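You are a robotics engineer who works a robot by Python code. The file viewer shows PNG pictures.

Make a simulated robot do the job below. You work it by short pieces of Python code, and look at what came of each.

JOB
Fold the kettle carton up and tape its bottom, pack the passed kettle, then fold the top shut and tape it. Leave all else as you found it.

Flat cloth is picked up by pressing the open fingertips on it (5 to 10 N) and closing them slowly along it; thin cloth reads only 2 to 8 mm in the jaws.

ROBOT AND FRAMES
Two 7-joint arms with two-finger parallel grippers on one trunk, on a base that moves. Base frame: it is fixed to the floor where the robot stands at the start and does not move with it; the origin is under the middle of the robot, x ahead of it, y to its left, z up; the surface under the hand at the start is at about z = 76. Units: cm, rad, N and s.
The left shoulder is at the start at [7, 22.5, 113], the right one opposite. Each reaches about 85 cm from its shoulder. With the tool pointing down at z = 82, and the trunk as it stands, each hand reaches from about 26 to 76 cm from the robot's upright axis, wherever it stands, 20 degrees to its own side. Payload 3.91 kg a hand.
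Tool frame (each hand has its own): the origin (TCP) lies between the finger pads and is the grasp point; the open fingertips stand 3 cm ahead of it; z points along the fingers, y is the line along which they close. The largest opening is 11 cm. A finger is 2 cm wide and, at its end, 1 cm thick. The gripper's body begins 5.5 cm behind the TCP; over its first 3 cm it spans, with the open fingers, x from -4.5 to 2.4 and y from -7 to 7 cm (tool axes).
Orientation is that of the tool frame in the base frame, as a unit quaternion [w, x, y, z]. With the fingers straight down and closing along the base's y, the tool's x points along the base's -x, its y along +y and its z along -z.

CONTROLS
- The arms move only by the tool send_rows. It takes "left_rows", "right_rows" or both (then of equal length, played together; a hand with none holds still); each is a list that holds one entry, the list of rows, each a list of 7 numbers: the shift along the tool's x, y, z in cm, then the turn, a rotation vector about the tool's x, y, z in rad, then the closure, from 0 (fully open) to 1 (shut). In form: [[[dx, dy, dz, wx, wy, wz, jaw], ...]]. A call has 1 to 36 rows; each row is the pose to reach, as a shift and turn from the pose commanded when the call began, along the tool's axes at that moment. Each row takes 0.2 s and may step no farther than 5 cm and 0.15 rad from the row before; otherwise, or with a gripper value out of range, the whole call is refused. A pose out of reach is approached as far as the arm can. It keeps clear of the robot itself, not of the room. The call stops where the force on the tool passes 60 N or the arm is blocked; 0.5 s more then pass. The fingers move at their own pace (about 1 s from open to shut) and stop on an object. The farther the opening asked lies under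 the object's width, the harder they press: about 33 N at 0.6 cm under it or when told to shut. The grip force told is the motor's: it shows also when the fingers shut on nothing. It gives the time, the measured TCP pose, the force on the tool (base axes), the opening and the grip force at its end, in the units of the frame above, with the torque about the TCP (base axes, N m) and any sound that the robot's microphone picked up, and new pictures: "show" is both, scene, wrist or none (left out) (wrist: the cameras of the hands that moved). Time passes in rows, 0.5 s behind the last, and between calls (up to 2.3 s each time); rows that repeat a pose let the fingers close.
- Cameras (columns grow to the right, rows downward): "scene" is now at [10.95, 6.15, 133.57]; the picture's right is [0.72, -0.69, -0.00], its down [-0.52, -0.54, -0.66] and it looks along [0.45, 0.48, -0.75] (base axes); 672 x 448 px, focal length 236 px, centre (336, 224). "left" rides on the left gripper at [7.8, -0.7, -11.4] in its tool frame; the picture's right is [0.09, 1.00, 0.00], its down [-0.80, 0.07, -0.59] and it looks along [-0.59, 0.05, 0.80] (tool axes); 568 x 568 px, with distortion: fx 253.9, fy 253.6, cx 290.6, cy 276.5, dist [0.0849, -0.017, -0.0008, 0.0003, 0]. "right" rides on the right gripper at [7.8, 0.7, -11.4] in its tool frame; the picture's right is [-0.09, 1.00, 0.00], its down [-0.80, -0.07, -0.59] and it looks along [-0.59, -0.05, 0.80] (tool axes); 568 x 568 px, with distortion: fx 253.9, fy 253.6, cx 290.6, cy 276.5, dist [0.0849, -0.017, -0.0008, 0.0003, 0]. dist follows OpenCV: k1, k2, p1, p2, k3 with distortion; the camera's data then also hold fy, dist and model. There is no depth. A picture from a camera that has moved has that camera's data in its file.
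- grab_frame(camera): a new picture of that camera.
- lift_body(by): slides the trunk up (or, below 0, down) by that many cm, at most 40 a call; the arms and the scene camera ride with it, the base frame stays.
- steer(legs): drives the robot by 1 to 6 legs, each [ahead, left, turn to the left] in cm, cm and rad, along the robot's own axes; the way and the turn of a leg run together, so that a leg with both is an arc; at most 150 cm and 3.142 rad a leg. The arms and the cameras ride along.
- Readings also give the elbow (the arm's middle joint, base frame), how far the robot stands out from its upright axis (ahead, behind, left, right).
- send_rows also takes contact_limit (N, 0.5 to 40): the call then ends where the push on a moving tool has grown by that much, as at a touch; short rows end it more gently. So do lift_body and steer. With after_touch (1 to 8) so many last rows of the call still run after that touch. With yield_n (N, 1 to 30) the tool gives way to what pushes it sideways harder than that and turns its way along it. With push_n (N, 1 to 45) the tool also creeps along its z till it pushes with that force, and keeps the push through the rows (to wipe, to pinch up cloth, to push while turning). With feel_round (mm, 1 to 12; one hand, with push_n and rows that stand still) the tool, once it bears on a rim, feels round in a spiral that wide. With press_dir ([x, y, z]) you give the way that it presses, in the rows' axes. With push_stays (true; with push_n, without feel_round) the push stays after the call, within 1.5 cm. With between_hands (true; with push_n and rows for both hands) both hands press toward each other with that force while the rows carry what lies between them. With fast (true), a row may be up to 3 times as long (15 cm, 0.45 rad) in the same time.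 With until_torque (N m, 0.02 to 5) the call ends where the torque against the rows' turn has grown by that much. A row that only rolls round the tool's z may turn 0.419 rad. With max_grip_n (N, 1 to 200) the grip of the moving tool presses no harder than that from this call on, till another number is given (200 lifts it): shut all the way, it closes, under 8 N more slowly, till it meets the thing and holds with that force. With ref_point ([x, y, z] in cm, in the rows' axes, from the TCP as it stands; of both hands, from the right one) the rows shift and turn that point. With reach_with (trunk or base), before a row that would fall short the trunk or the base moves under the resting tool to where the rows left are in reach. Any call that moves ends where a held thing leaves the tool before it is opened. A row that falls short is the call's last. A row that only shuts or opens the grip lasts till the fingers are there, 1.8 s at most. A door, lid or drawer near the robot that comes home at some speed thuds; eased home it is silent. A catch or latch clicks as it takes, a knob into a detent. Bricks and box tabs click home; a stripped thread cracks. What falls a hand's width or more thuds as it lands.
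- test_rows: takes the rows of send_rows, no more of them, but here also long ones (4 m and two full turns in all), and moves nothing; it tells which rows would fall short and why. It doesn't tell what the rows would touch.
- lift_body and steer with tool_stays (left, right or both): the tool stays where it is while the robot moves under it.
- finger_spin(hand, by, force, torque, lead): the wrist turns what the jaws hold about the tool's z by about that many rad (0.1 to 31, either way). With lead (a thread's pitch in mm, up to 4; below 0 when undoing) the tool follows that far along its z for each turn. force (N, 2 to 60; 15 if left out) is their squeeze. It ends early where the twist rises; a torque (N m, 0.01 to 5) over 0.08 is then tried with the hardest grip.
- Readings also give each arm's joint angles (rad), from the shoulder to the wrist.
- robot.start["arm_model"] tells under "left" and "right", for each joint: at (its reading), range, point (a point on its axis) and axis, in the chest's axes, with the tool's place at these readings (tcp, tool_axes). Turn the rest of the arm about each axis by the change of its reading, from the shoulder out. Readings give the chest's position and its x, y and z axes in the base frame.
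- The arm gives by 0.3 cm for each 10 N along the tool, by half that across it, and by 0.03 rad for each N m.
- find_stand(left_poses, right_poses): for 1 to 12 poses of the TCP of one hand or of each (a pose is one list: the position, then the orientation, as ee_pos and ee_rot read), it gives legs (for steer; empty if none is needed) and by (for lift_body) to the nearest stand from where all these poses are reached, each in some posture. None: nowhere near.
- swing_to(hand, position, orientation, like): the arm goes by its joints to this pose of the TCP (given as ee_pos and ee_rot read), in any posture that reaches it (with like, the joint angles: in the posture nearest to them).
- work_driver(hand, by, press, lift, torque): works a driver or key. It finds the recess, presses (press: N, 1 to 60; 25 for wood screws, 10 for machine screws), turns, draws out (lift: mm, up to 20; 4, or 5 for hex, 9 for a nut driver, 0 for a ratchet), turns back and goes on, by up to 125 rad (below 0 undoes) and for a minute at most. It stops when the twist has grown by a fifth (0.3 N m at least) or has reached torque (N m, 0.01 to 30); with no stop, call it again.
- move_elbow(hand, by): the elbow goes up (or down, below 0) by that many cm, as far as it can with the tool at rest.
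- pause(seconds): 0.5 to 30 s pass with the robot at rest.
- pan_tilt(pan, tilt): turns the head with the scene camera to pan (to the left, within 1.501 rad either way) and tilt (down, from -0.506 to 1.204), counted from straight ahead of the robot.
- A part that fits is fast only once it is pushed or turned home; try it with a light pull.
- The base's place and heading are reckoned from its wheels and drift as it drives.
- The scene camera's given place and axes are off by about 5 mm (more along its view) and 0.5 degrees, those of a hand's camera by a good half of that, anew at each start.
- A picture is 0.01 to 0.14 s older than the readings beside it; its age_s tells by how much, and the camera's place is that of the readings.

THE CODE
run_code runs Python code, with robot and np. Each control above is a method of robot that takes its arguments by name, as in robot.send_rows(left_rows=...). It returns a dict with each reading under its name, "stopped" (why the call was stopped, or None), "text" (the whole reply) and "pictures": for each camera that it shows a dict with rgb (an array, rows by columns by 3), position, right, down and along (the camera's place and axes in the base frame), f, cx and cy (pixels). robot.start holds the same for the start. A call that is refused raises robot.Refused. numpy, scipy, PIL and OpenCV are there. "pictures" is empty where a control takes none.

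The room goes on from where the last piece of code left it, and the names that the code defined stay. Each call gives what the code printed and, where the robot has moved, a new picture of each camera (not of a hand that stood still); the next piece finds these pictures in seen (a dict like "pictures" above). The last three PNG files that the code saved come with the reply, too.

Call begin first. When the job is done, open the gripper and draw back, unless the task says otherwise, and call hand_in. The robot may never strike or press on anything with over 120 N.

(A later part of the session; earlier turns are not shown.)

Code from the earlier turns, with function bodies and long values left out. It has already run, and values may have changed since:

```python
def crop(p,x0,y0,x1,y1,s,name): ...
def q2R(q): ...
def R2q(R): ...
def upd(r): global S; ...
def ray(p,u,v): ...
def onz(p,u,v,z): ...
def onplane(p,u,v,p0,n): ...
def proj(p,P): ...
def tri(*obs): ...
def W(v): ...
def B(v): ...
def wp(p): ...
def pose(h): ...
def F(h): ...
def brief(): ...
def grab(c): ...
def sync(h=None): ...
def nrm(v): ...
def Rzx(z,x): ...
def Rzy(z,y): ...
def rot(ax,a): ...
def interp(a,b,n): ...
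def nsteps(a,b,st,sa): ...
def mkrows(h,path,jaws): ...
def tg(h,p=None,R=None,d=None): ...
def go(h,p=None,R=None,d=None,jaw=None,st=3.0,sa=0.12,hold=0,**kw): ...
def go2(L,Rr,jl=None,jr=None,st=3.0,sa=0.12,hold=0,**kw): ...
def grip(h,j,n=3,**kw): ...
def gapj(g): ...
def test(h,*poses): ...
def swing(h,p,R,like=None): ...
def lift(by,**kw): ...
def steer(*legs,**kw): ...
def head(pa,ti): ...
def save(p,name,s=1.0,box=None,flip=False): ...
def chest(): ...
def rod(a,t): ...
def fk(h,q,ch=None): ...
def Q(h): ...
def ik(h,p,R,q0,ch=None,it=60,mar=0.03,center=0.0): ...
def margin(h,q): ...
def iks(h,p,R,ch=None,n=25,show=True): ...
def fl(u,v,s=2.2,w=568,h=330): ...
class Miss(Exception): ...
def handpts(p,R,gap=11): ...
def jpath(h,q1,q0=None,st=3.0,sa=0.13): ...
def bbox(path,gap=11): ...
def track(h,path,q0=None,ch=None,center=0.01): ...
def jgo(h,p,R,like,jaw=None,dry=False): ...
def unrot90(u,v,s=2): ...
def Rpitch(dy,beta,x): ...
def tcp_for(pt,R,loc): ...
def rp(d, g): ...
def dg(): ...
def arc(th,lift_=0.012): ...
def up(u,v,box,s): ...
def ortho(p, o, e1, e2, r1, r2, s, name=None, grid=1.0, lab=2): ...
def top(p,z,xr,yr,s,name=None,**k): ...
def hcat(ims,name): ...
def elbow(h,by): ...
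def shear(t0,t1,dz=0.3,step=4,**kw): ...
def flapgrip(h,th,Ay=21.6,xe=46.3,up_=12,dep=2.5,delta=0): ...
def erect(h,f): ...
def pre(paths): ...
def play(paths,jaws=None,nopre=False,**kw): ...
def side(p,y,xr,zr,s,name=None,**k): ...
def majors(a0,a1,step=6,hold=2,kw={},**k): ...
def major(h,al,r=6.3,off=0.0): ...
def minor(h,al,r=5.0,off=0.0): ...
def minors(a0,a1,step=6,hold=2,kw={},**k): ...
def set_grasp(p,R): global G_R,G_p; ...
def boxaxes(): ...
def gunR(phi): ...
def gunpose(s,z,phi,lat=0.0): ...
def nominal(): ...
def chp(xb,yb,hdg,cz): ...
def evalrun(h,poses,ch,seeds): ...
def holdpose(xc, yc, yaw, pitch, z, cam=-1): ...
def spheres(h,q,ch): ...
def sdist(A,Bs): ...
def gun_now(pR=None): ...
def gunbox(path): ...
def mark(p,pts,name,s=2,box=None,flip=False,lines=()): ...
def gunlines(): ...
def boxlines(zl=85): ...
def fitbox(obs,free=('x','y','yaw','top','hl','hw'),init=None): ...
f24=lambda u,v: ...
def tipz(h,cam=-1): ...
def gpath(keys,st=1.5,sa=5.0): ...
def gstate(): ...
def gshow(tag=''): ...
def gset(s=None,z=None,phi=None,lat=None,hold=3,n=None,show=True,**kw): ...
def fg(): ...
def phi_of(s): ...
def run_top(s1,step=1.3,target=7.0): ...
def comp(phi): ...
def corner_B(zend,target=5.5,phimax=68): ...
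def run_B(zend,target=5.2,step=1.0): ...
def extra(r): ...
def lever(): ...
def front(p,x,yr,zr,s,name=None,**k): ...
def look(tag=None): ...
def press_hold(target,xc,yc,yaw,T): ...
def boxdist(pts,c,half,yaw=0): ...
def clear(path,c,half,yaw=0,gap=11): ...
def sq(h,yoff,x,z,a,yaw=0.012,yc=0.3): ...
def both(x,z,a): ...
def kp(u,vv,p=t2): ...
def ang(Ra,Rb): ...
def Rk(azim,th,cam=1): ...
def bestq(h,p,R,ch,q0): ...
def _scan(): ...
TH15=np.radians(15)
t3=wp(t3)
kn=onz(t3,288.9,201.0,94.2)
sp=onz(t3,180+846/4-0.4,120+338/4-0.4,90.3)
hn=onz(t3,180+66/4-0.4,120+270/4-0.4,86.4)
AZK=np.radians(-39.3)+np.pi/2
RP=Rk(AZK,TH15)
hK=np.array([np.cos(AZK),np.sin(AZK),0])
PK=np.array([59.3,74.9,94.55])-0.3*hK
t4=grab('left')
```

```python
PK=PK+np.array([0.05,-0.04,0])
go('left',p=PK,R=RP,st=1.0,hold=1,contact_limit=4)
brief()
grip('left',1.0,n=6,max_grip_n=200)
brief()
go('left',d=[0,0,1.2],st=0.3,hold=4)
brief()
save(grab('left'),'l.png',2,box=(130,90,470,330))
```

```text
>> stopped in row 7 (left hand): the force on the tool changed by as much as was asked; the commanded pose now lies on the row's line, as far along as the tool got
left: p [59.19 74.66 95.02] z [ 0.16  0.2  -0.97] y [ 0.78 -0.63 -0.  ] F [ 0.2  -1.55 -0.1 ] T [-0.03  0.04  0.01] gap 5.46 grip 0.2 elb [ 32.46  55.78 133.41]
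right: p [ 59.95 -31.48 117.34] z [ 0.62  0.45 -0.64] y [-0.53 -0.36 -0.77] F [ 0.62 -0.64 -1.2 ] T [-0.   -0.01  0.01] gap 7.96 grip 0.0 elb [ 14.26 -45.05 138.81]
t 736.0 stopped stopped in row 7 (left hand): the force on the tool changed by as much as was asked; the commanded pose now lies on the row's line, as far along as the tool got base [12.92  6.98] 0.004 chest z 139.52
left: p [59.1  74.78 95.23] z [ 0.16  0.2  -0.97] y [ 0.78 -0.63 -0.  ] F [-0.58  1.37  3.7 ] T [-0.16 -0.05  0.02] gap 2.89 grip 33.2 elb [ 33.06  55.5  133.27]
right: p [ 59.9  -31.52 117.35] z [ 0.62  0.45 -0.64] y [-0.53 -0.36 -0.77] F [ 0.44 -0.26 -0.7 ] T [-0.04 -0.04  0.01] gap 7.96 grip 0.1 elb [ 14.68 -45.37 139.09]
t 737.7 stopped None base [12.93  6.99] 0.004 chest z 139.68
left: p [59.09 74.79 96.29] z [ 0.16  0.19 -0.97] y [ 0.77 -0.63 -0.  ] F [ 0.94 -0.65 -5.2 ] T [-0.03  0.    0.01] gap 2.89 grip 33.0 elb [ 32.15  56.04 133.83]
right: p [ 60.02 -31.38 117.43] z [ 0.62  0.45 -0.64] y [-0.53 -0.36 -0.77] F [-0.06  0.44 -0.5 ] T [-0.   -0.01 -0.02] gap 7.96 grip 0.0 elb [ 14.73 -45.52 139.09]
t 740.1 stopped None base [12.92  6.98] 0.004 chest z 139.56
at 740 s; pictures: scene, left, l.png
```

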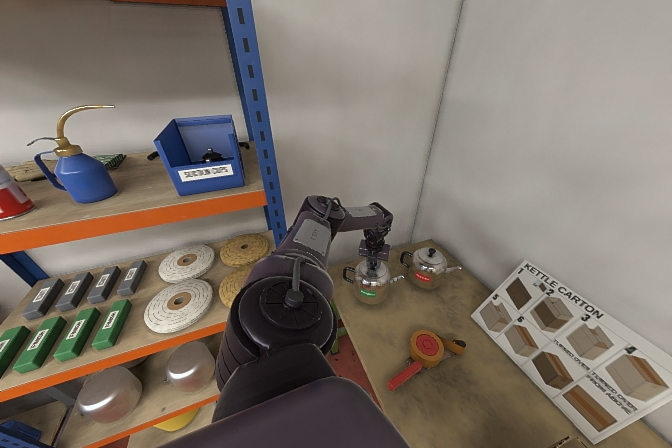

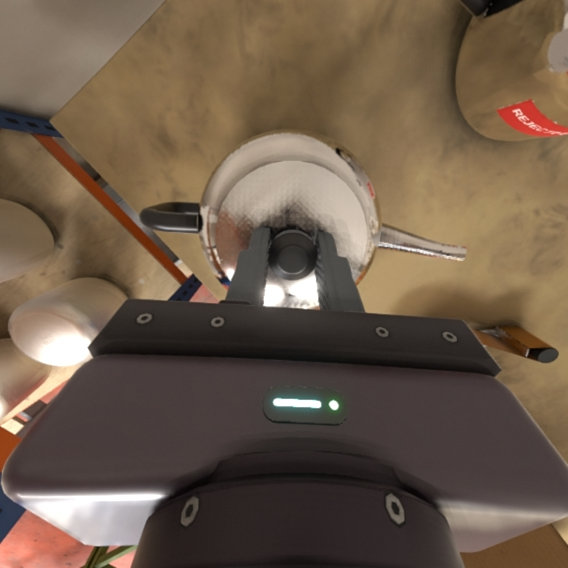

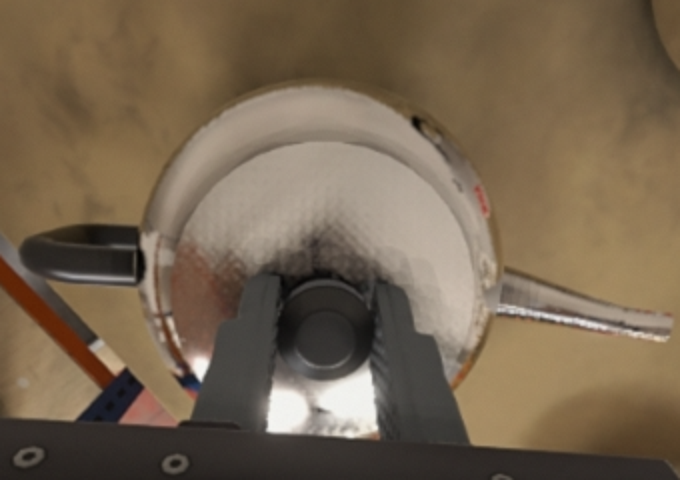

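```python
l0=grab('left')
go('left',d=[0,0,3],st=0.6,hold=4)
upd(robot.pause(seconds=3)); brief()
l1=grab('left'); h1=head(0.85,0.7)
from PIL import Image
a0=Image.fromarray(l0['rgb']).crop((130,110,480,310)).resize((700,400),Image.LANCZOS); a1=Image.fromarray(l1['rgb']).crop((130,110,480,310)).resize((700,400),Image.LANCZOS)
im=Image.new('RGB',(700,800)); im.paste(a0,(0,0)); im.paste(a1,(0,400)); im.save('cmp.png')
h1=grab('scene'); u_,v_=proj(h1,np.array([59.3,74.9,89.]))[:2]
save(h1,'h.png',5,box=(int(u_)-60,int(v_)-60,int(u_)+80,int(v_)+50))
```

```text
left: p [59.14 74.76 99.25] z [ 0.16  0.19 -0.97] y [ 0.77 -0.63 -0.  ] F [ 0.42  0.59 -5.1 ] T [-0.08 -0.05 -0.01] gap 2.89 grip 32.6 elb [ 31.02  56.97 135.29]
right: p [ 60.02 -31.38 117.42] z [ 0.62  0.45 -0.64] y [-0.53 -0.36 -0.77] F [ 0.03 -0.22  0.3 ] T [0.03 0.01 0.  ] gap 7.96 grip 0.0 elb [ 14.73 -45.52 139.09]
t 745.0 stopped None base [12.92  6.98] 0.004 chest z 139.56
Traceback (most recent call last):
  File "code132", line 8, in <module>
    h1=grab('scene'); u_,v_=proj(h1,np.array([59.3,74.9,89.]))[:2]
                      ^^^^^
ValueError: not enough values to unpack (expected 2, got 1)
at 746 s; pictures: scene, left, cmp.png
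```

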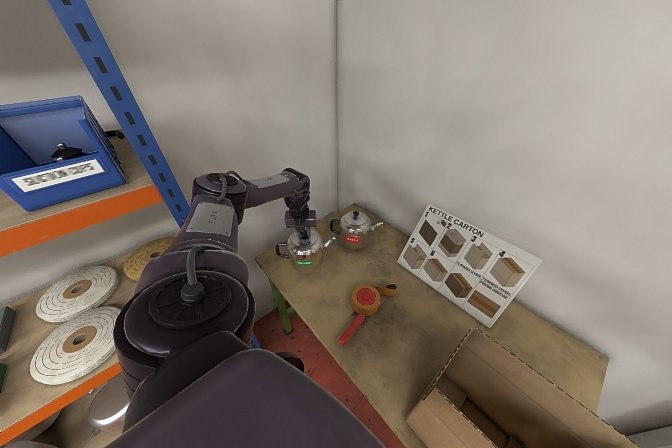

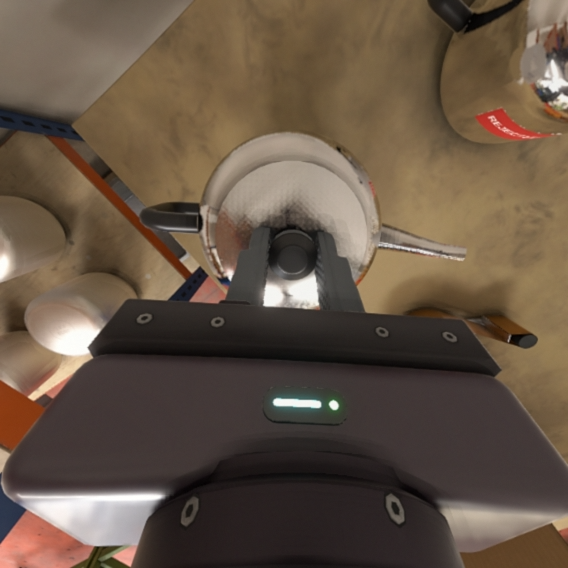

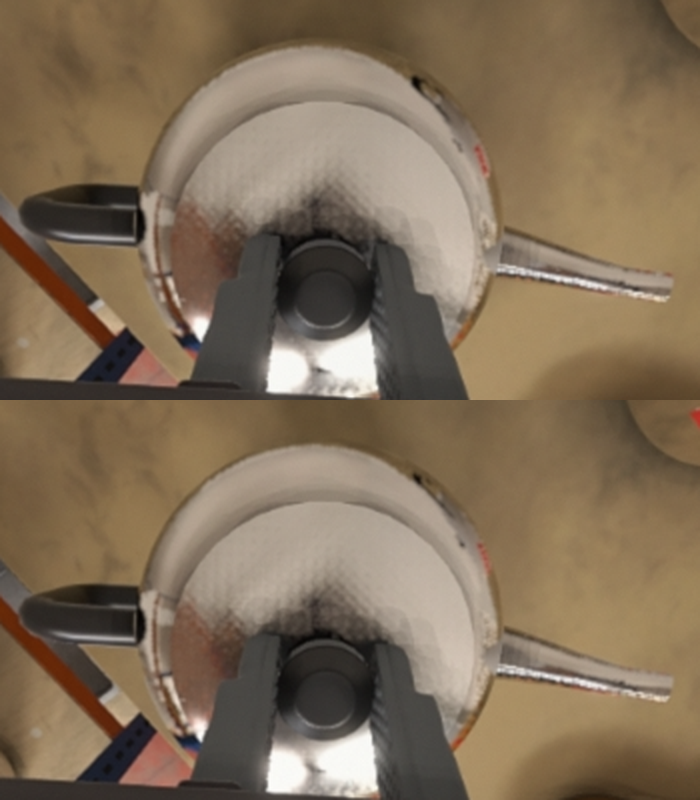

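```python
lift(4.4); sync()
p0,R0=pose('left')
keys=[(p0,R0),(np.array([60,68,112.]),Rk(AZK,TH15)),(np.array([60,50,121.]),Rk(np.radians(28),TH15)),(np.array([58,32,127.]),Rk(np.radians(5),TH15))]
path=[]
for a_,b_ in zip(keys[:-1],keys[1:]):
    n_=int(np.ceil(np.linalg.norm(a_[0]-b_[0])/1.9)); path+=interp(a_,b_,n_)
print(len(path))
print(test('left',*[k_ for k_ in keys[1:]]))
```

```text
28
every row is in reach
{'stopped': None, 'text': 'every row is in reach', 'every row is in reach': '', 'pictures': {}}
at 747 s; pictures: scene, right, left
```

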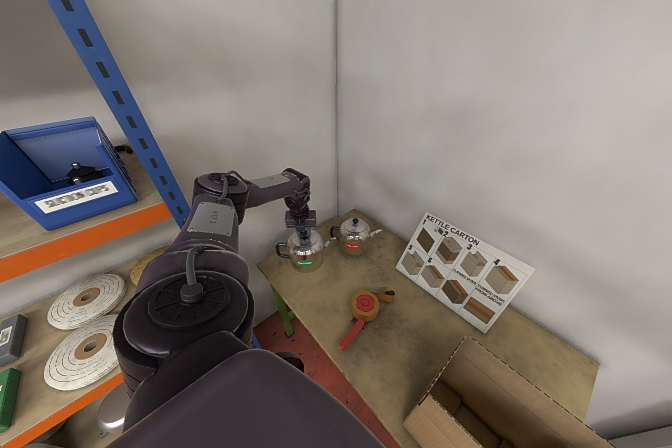

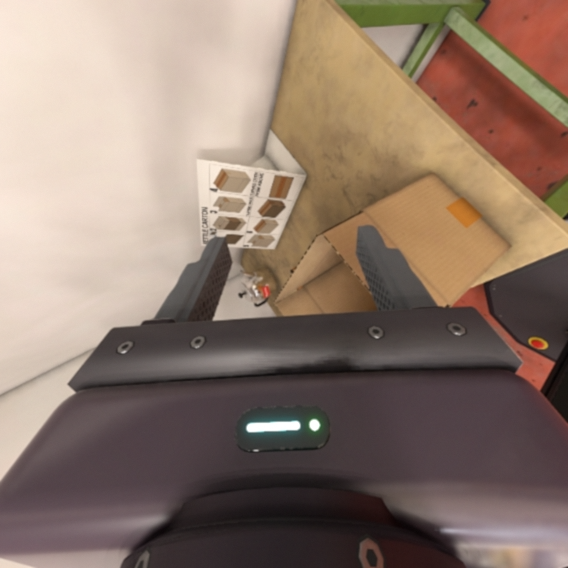

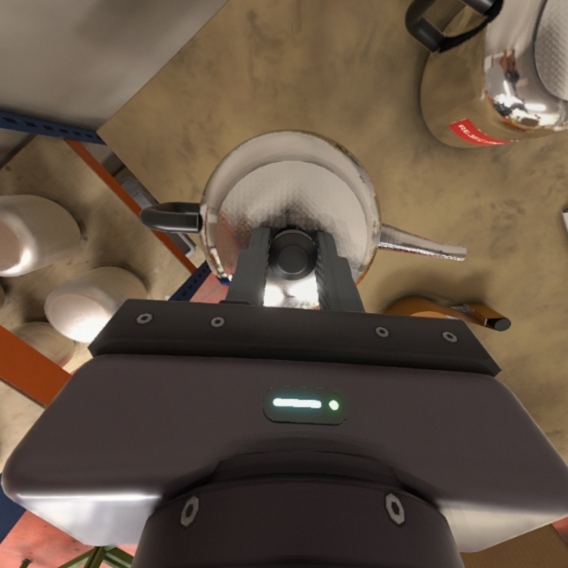

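```python
play({'left':path+[path[-1]]*2})
brief(); print(np.round(Q('left'),2))
hs=head(0.15,0.95)
```

```text
left: p [ 57.9   31.82 126.88] z [ 0.25  0.02 -0.97] y [ 0.09 -1.   -0.  ] F [-0.33  1.18 -5.6 ] T [-0.04  0.04  0.04] gap 2.89 grip 33.3 elb [ 33.41  53.67 155.  ]
right: p [ 59.89 -31.62 121.76] z [ 0.62  0.45 -0.64] y [-0.53 -0.35 -0.77] F [ 0.04  0.73 -0.5 ] T [-0.04 -0.02 -0.03] gap 7.96 grip 0.1 elb [ 14.43 -45.42 143.35]
t 754.5 stopped None base [12.92  6.98] 0.004 chest z 144.08
[ 2.32  1.01 -2.13  2.16 -1.34  0.12 -0.39]
at 756 s; pictures: scene, left
```

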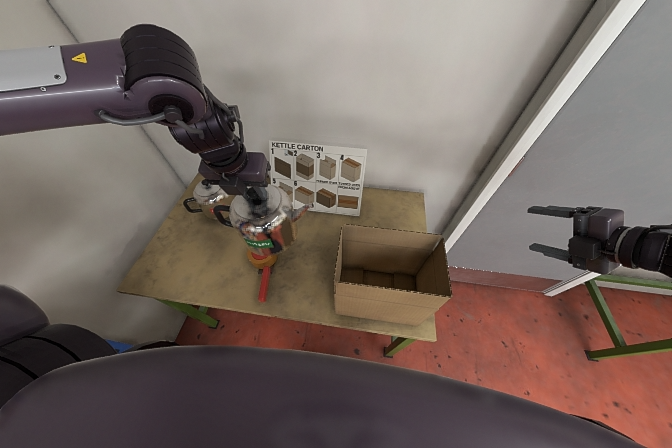

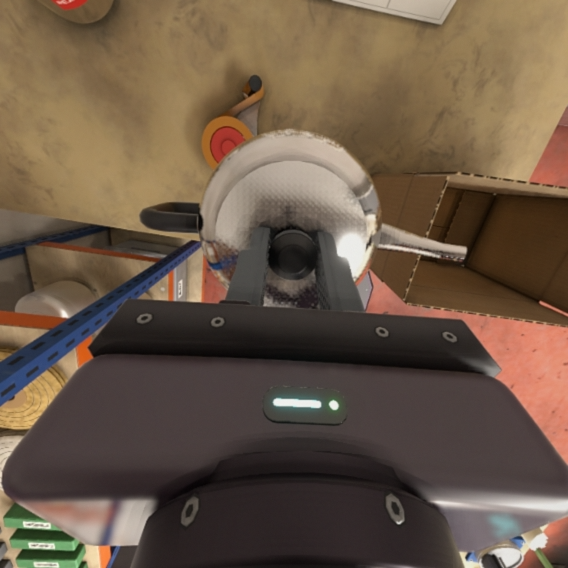

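```python
hs=grab('scene'); l2=grab('left')
print(tri((hs,343,226),(l2,447,176)),tri((hs,335,283),(l2,405,301)))
print([np.round(onz(hs,*q_,106.1),1) for q_ in [(343,226),(443,236),(451,296),(335,283)]])
print([np.round(onz(l2,*q_,106.1),1) for q_ in [(447,176),(405,301)]])
steer([-2,-12,0]); sync(); brief()
zv=nrm(np.array([0.25,0.88,-0.42])); Rv2=Rzx(zv,np.array([0.95,-0.3,0]))
pv2=np.array([52,-38,119.])
print('cam',pv2+Rv2@np.array([7.8,0.7,-11.4]))
iks('right',pv2,Rv2,n=12); print(np.round(Q('right'),2))
test('right',(pv2,Rv2))
```

```text
(array([ 65.96,  12.41, 105.35]), [0.69, 0.69]) (array([ 48.28,  11.84, 105.41]), [0.3, 0.3])
[array([ 66.1,  11.9, 106.1]), array([ 67. , -17.1, 106.1]), array([ 49.3, -17.2, 106.1]), array([ 48.2,  11.6, 106.1])]
[array([ 65.4,  13.4, 106.1]), array([ 48.4,  12.5, 106.1])]
left: p [ 55.78  19.47 127.08] z [ 0.26  0.03 -0.96] y [ 0.09 -1.   -0.01] F [ 0.5  -0.07 -4.8 ] T [-0.05 -0.    0.01] gap 2.89 grip 33.0 elb [ 31.24  41.96 155.  ]
right: p [ 58.09 -43.92 121.57] z [ 0.62  0.45 -0.64] y [-0.53 -0.35 -0.77] F [-0.39 -0.82  0.1 ] T [ 0.03  0.02 -0.02] gap 7.96 grip 0.0 elb [ 12.68 -57.31 143.23]
t 757.9 stopped None base [11.02 -5.24] 0.002 chest z 144.05
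cam [ 56.57 -50.41 123.03]
 q [ 1.28  1.69 -1.69  1.85 -0.52  0.91 -0.82] m 0.66 elb [ 16.67 -58.48 144.02]
 q [ 0.64  1.71 -1.13  1.86 -0.34  0.94 -0.73] m 0.65 elb [ 17.49 -58.42 146.24]
 q [-0.56  1.28  0.44  1.79 -1.03  0.79 -1.07] m 0.44 elb [ 15.72 -57.43 136.32]
[ 1.62  1.82 -1.78  2.02 -0.62  0.28 -0.33]
every row is in reach
at 758 s; pictures: scene, right, left
```

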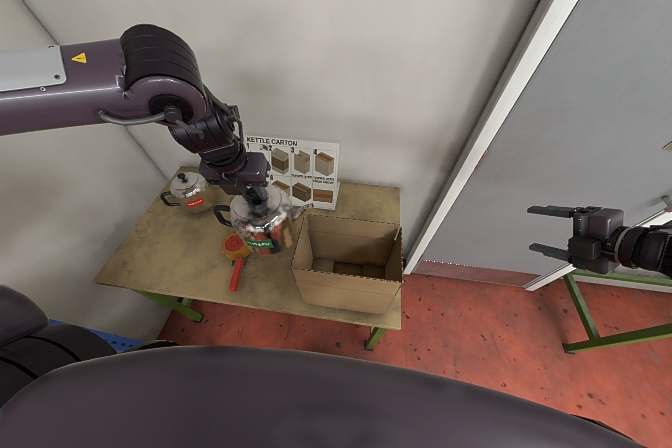

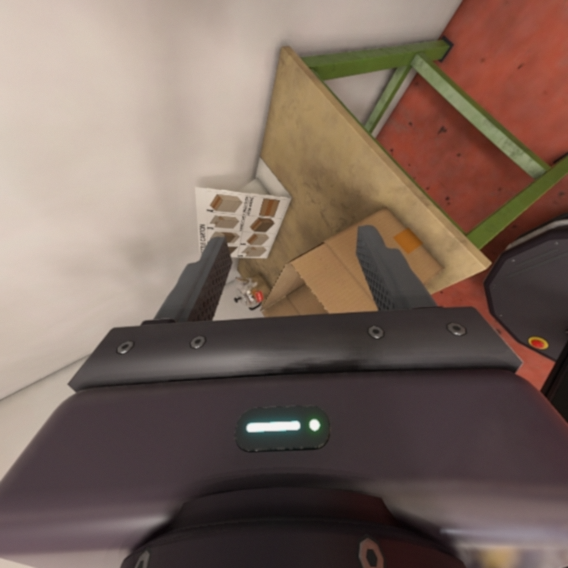

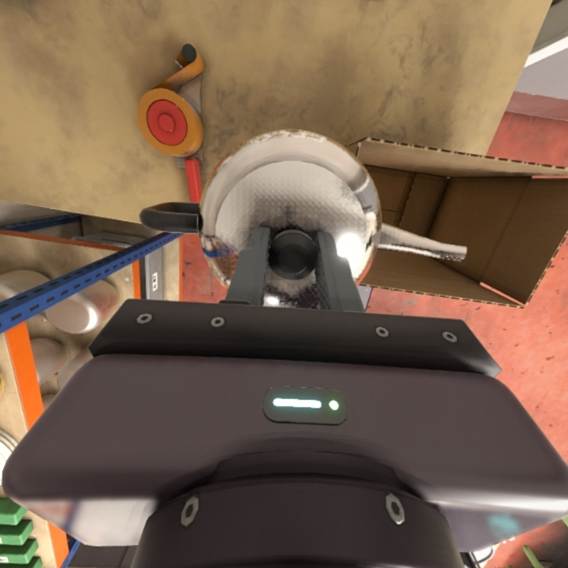

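```python
go('right',p=pv2,R=Rv2,jaw=0.0)
RC=Rk(0.015,TH15)
go('left',p=np.array([56.9,-1.7,127.3]),R=RC,st=1.5,hold=3)
brief(); print(np.round(Q('left'),2))
l3=grab('left'); r3=grab('right'); h3=grab('scene')
save(l3,'l.png',2,box=(60,80,540,340)); save(r3,'r.png',2,box=(100,40,480,320)); save(h3,'h.png',4,box=(270,150,440,330))
```

```text
left: p [ 56.94  -1.5  127.1 ] z [ 0.26  0.01 -0.97] y [ 0.02 -1.   -0.  ] F [ 0.28 -0.1  -4.7 ] T [-0.06  0.03 -0.01] gap 2.89 grip 33.4 elb [ 41.74  25.24 160.38]
right: p [ 51.99 -37.57 119.14] z [ 0.24  0.87 -0.42] y [-0.13 -0.4  -0.91] F [-0.47  0.17  0.6 ] T [ 0.02 -0.01  0.  ] gap 10.92 grip 0.0 elb [ 16.09 -57.47 143.78]
t 764.2 stopped None base [11.02 -5.22] 0.004 chest z 143.99
[ 2.2   0.33 -1.95  1.95 -1.21  0.22  0.04]
at 764 s; pictures: scene, right, left, l.png, r.png, h.png
```

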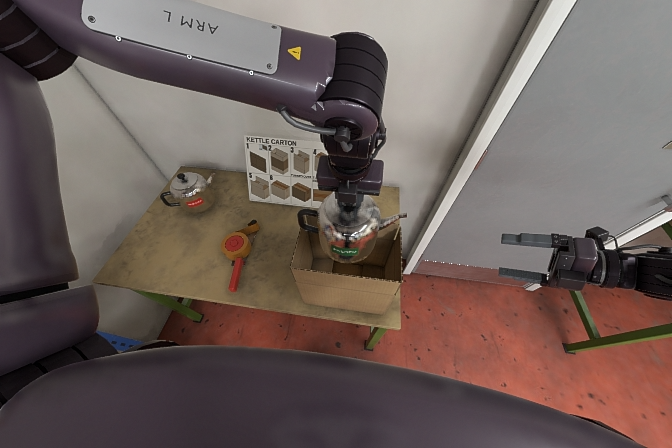

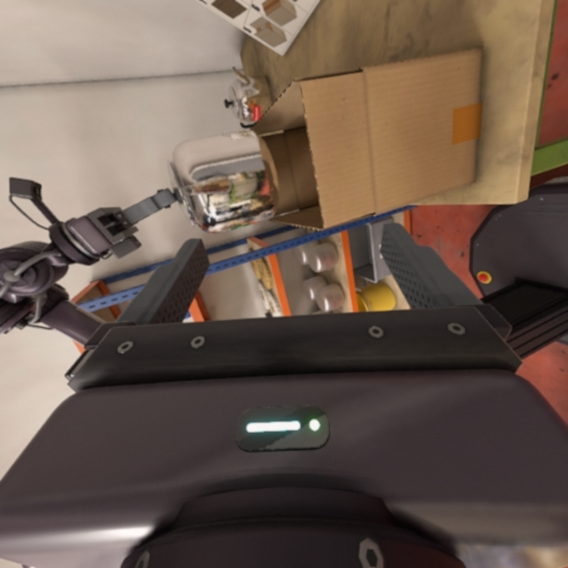

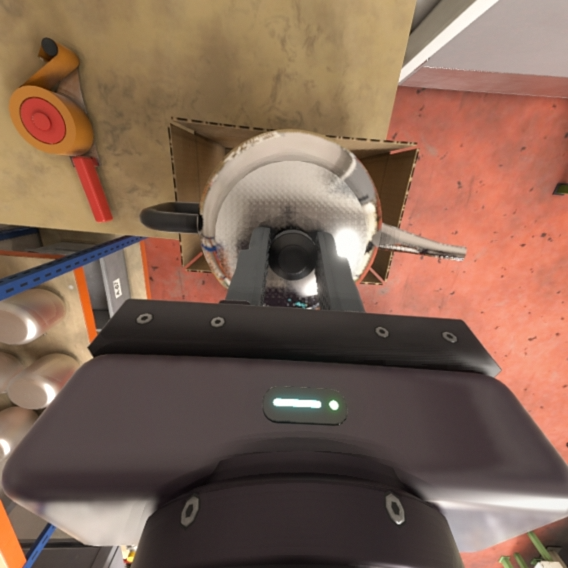

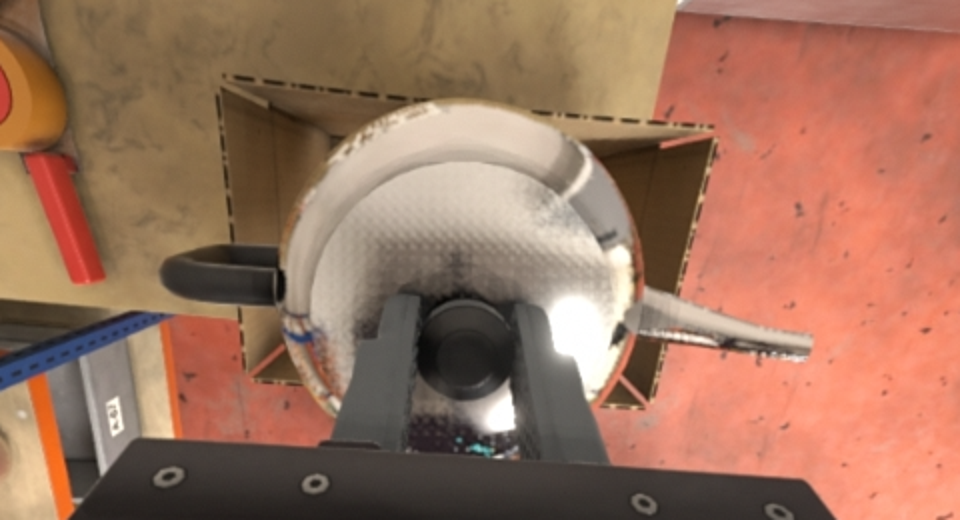

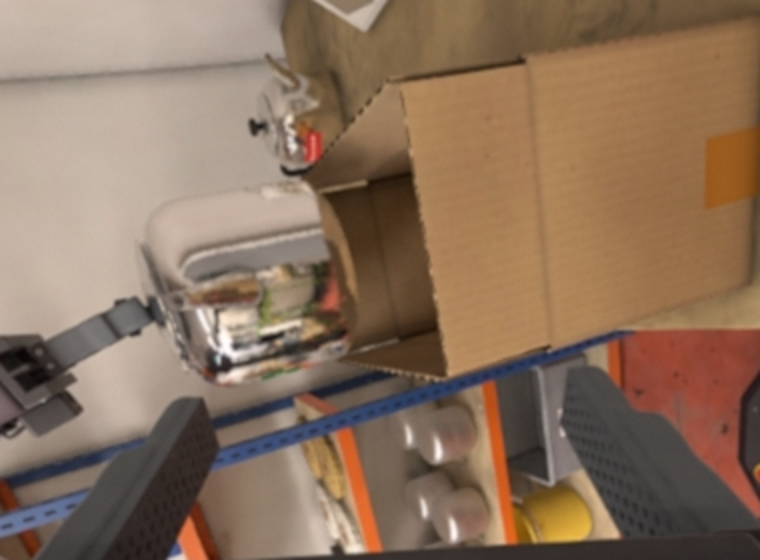

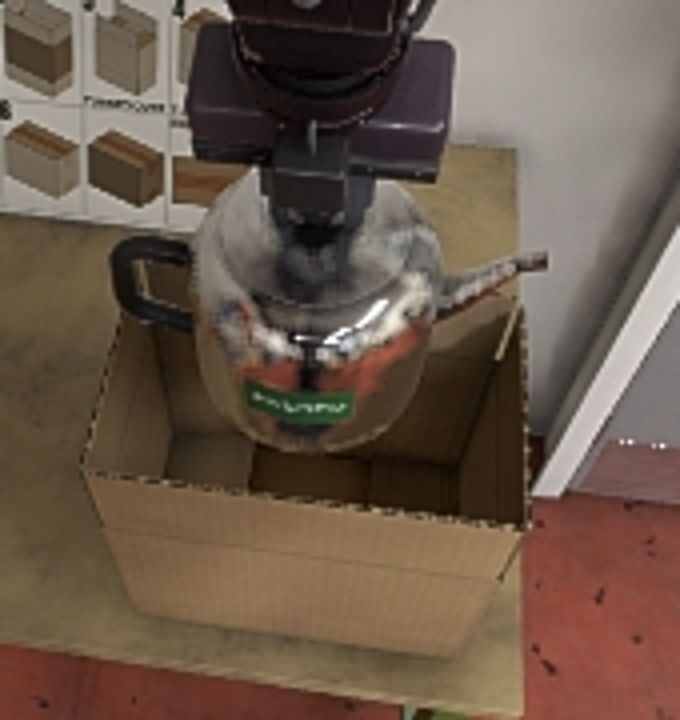

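```python
def L2(a,b): return (60+a/2-0.25,80+b/2-0.25)
def R2(a,b): return (100+a/2-0.25,40+b/2-0.25)
print('far right long', tri((l3,*L2(713,126)),(r3,*R2(388,79))))
print('near right long', tri((l3,*L2(644,407)),(r3,*R2(441,378))))
print('short far', tri((l3,*L2(716,139)),(r3,*R2(401,84))))
print('short near', tri((l3,*L2(653,401)),(r3,*R2(447,374))))
print('far left long', tri((l3,*L2(223,76)),(r3,*R2(303,178))))
for zz_ in (105.6,106.2):
    print(zz_,[np.round(onz(l3,*L2(*q_),zz_),1)[:2] for q_ in [(223,76),(713,126),(644,407),(253,380),(219,88),(716,139),(653,401),(247,372)]])
pL=pose('left')[0]
print('knob',onz(l3,*L2(465,355),pL[2]-0.95),'spout',onz(l3,*L2(812,348),pL[2]-4.85),'handle',onz(l3,*L2(161,272),pL[2]-8.7))
for q_ in [(290,181),(180,197),(330,362),(225,386),(356,290)]:
    print(q_,np.round(onplane(r3,*R2(*q_),np.array([57,-1.5,0]),np.array([0,1.,0])),1))
```

```text
far right long (array([ 66.58, -15.6 , 106.22]), [0.04, 0.04])
near right long (array([ 48.6 , -16.05, 106.19]), [0.18, 0.18])
short far (array([ 66.05, -16.22, 105.73]), [0.0, 0.0])
short near (array([ 48.97, -16.7 , 105.97]), [0.24, 0.24])
far left long (array([ 66.75,  13.07, 104.15]), [0.39, 0.39])
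105.6 [array([66.2, 12.6]), array([ 66.7, -15.9]), array([ 48.6, -16.3]), array([48., 12.]), array([65.6, 12.8]), array([ 66.1, -16.3]), array([ 49.1, -16.8]), array([48.6, 12.4])]
106.2 [array([66.1, 12.3]), array([ 66.6, -15.6]), array([ 48.8, -16. ]), array([48.2, 11.8]), array([65.5, 12.6]), array([ 66., -16.]), array([ 49.3, -16.5]), array([48.8, 12.1])]
knob [ 57.44  -1.45 126.15] spout [ 57.68 -14.09 122.25] handle [ 57.37  10.67 118.4 ]
(290, 181) [ 64.7  -1.5 109.8]
(180, 197) [ 64.8  -1.5 118.8]
(330, 362) [ 49.6  -1.5 110.3]
(225, 386) [ 50.1  -1.5 120.4]
(356, 290) [ 55.3  -1.5 106.1]
at 764 s; pictures: none, as the robot has not moved
```

```python
RC=Rk(0.02,TH15)
go('left',p=np.array([56.95,-1.95,127.0]),R=RC,hold=1)
go('left',p=np.array([56.95,-1.95,109.0]),R=RC,st=1.5,hold=2,contact_limit=3)
brief(); print(np.round(Q('left'),2))
l3=grab('left'); r3=grab('right'); h3=grab('scene')
save(l3,'l.png',2,box=(20,60,560,340)); save(r3,'r.png',2,box=(100,40,480,320)); save(h3,'h.png',4,box=(270,170,440,330))
```

```text
left: p [ 56.92  -1.74 108.83] z [ 0.26  0.01 -0.97] y [ 0.02 -1.   -0.  ] F [ 0.75  1.22 -5.5 ] T [-0.05  0.05 -0.01] gap 2.89 grip 33.1 elb [ 47.13  21.78 150.87]
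right: p [ 52.01 -37.63 119.11] z [ 0.24  0.87 -0.42] y [-0.13 -0.4  -0.91] F [ 0.59 -0.42  0.6 ] T [0.03 0.02 0.03] gap 10.92 grip 0.1 elb [ 16.09 -57.47 143.78]
t 772.7 stopped None base [11.02 -5.22] 0.004 chest z 144.0
[ 1.84  0.2  -2.19  1.83 -0.96 -0.15  0.03]
at 773 s; pictures: scene, left, l.png, r.png, h.png
```

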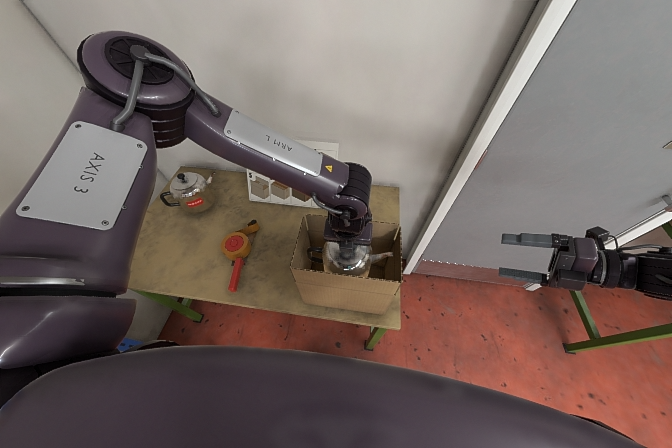

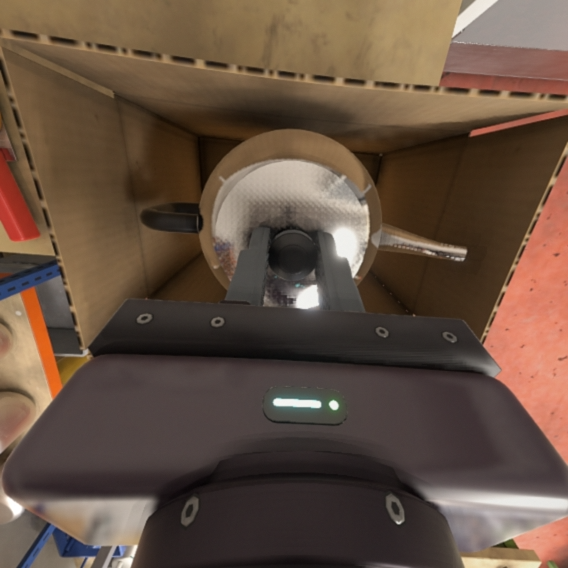

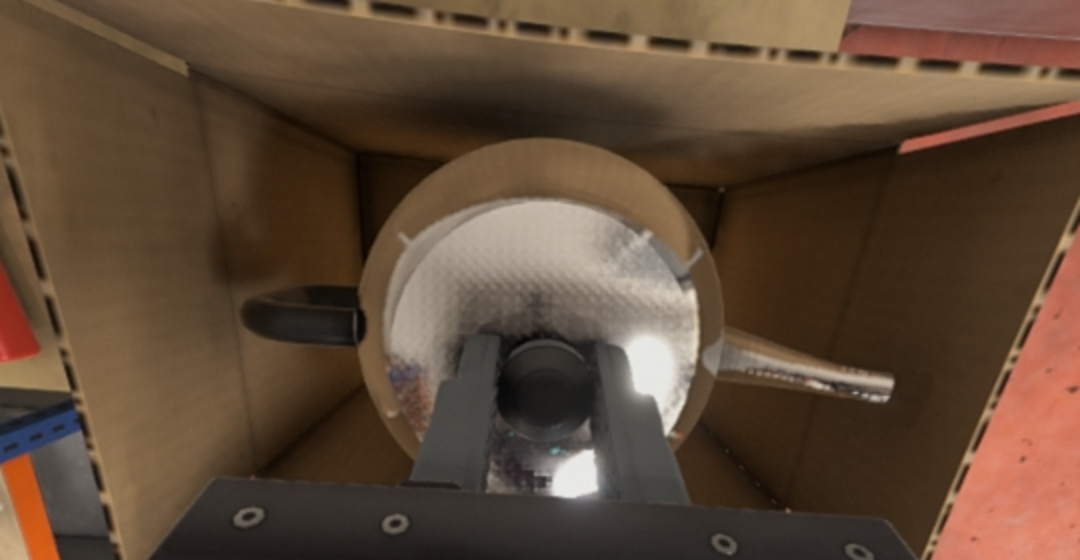

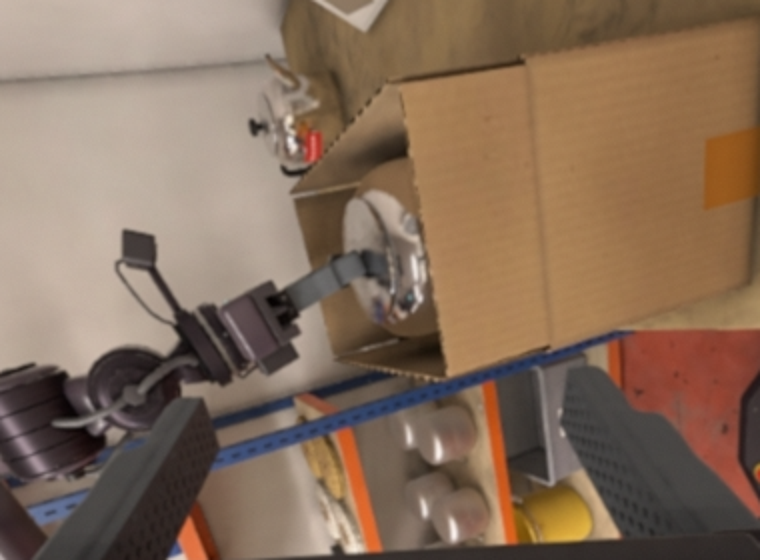

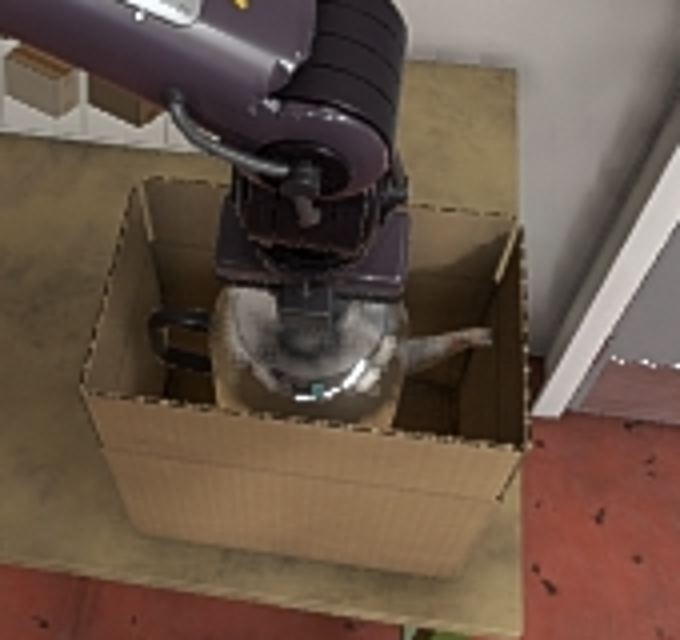

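```python
go('left',p=np.array([56.95,-2.0,99.5]),R=RC,st=1.5,hold=3,contact_limit=3)
print(np.round(pose('left')[0],2),F('left'))
zc=99.5
while zc>95.0:
    zc-=0.4
    go('left',p=np.array([56.95,-2.0,zc]),R=RC,hold=4)
    f_=F('left'); print(round(zc,2),np.round(pose('left')[0],2),np.round(f_,1))
    if f_[2]>1.0 or np.linalg.norm(f_[:2])>4: break
l3=grab('left'); r3=grab('right'); h3=grab('scene')
save(l3,'l.png',2,box=(20,60,560,340)); save(r3,'r.png',2,box=(100,40,480,320)); save(h3,'h.png',4,box=(270,170,440,330))
```

```text
[57.05 -1.79 99.48] [ 0.78 -0.49 -4.8 ]
99.1 [57.06 -1.81 98.94] [-0.3  0.5 -4.6]
98.7 [56.89 -1.72 98.59] [-0.4 -0.4 -5.3]
98.3 [57.   -1.66 98.17] [ 0.6 -0.4 -4.7]
97.9 [57.12 -1.73 97.82] [ 0.2 -0.5 -4.1]
97.5 [57.09 -1.76 97.34] [-0.6 -1.4 -2.7]
97.1 [57.08 -1.9  97.08] [-0.2  0.1 -3.4]
96.7 [57.05 -1.77 96.89] [-0.1 -1.  -1.5]
96.3 [57.13 -1.83 96.38] [-0.8 -1.9 -0.4]
95.9 [56.96 -1.75 95.95] [ 1.8 -1.5  0.2]
95.5 [57.11 -1.95 95.76] [-2.  -2.   8.8]
at 788 s; pictures: scene, left, l.png, r.png, h.png
```

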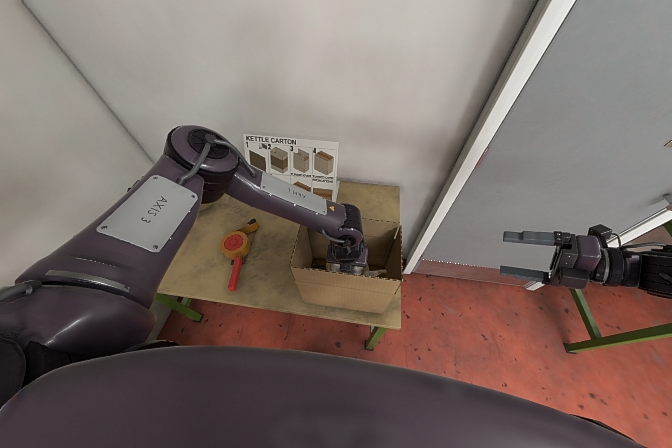

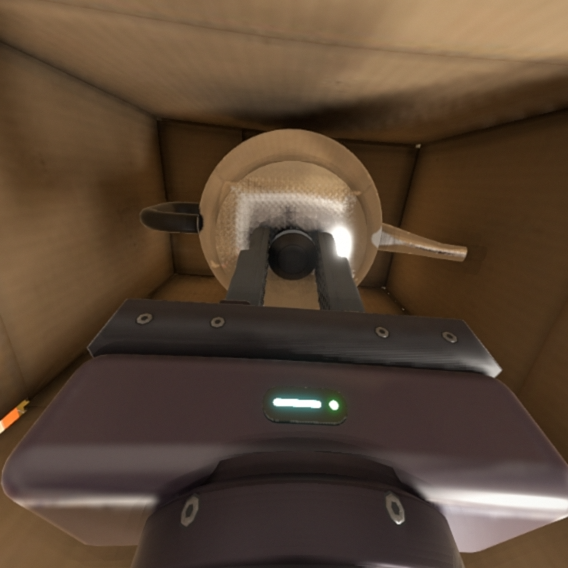

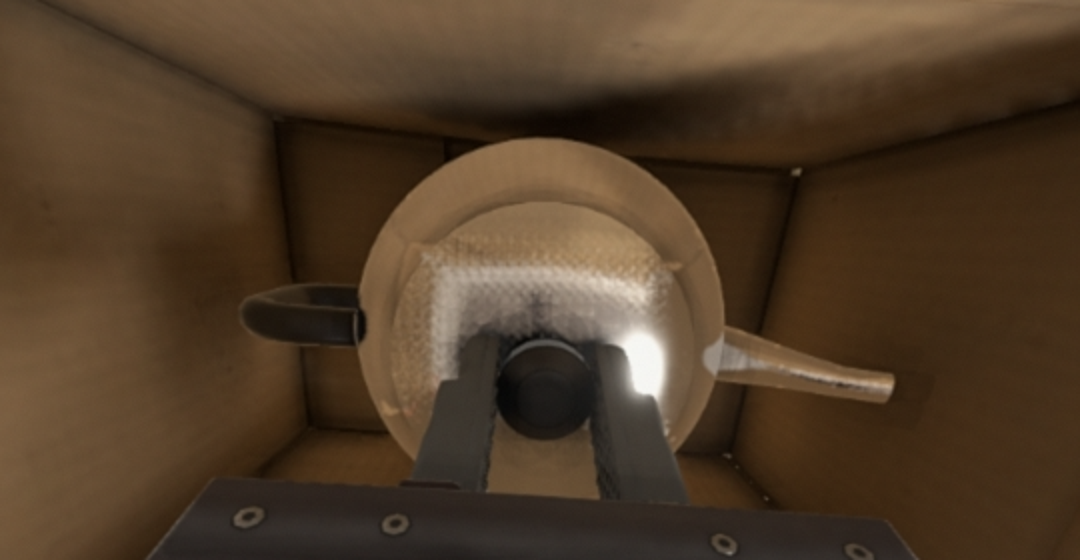

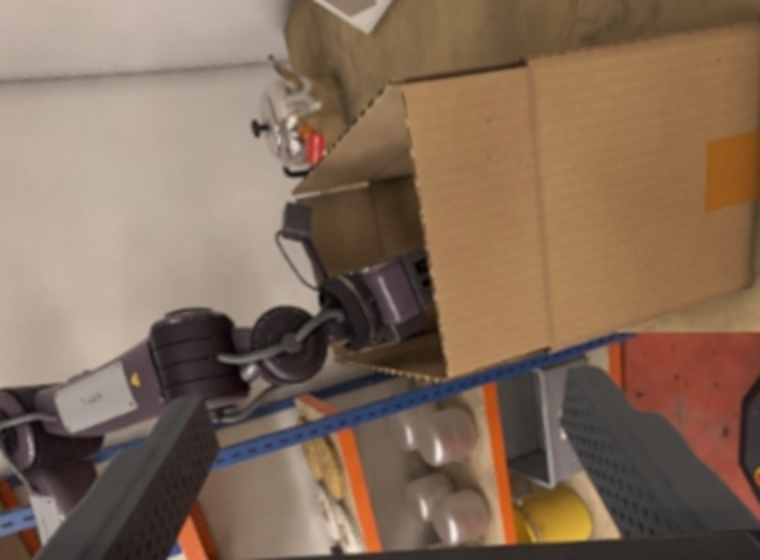

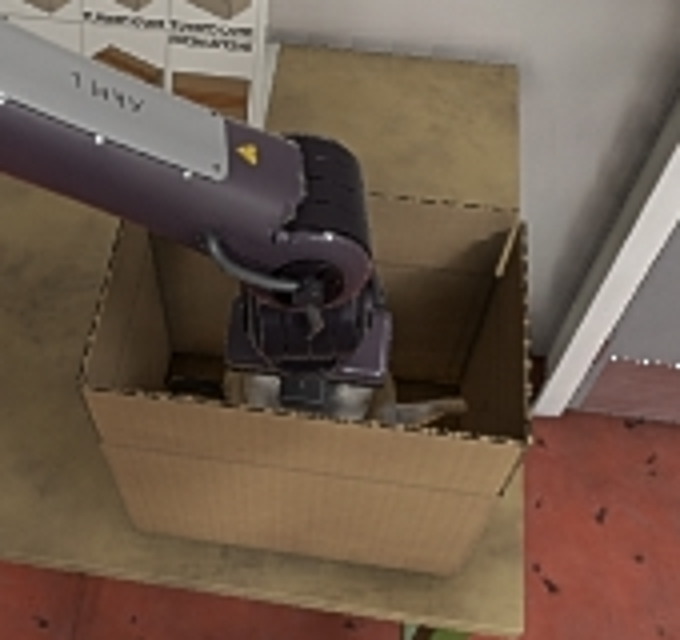

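```python
upd(robot.pause(seconds=8)); print(F('left'))
go('left',p=np.array([56.95,-2.0,95.8]),R=RC,hold=4); print(F('left'))
grip('left',gapj(5.5),n=6); print(F('left'))
l4=grab('left')
go('left',p=np.array([56.95,-2.0,101.]),R=RC,st=1.5,contact_limit=4)
go('left',p=np.array([56.5,-2.0,116.]),R=RC,st=2.5,hold=2)
brief()
l5=grab('left'); save(l4,'l4.png',2,box=(20,60,560,340)); save(l5,'l.png',2,box=(20,20,560,340))
```

```text
[-0.05 -1.04  7.6 ]
[-0.07 -2.31  1.7 ]
[-0.95  0.01  0.2 ]
left: p [ 56.58  -1.81 116.02] z [ 0.26  0.01 -0.97] y [ 0.02 -1.   -0.  ] F [ 0.29  0.22 -0.3 ] T [0.01 0.01 0.01] gap 5.46 grip 0.0 elb [ 45.81  24.89 151.3 ]
right: p [ 52.02 -37.6  119.16] z [ 0.25  0.88 -0.42] y [-0.12 -0.4  -0.91] F [-0.45 -0.37  0.3 ] T [-0.   -0.01  0.02] gap 10.92 grip 0.0 elb [ 15.72 -57.89 143.49]
t 804.9 stopped None base [11.02 -5.22] 0.004 chest z 143.28
at 805 s; pictures: scene, left, l4.png, l.png
```

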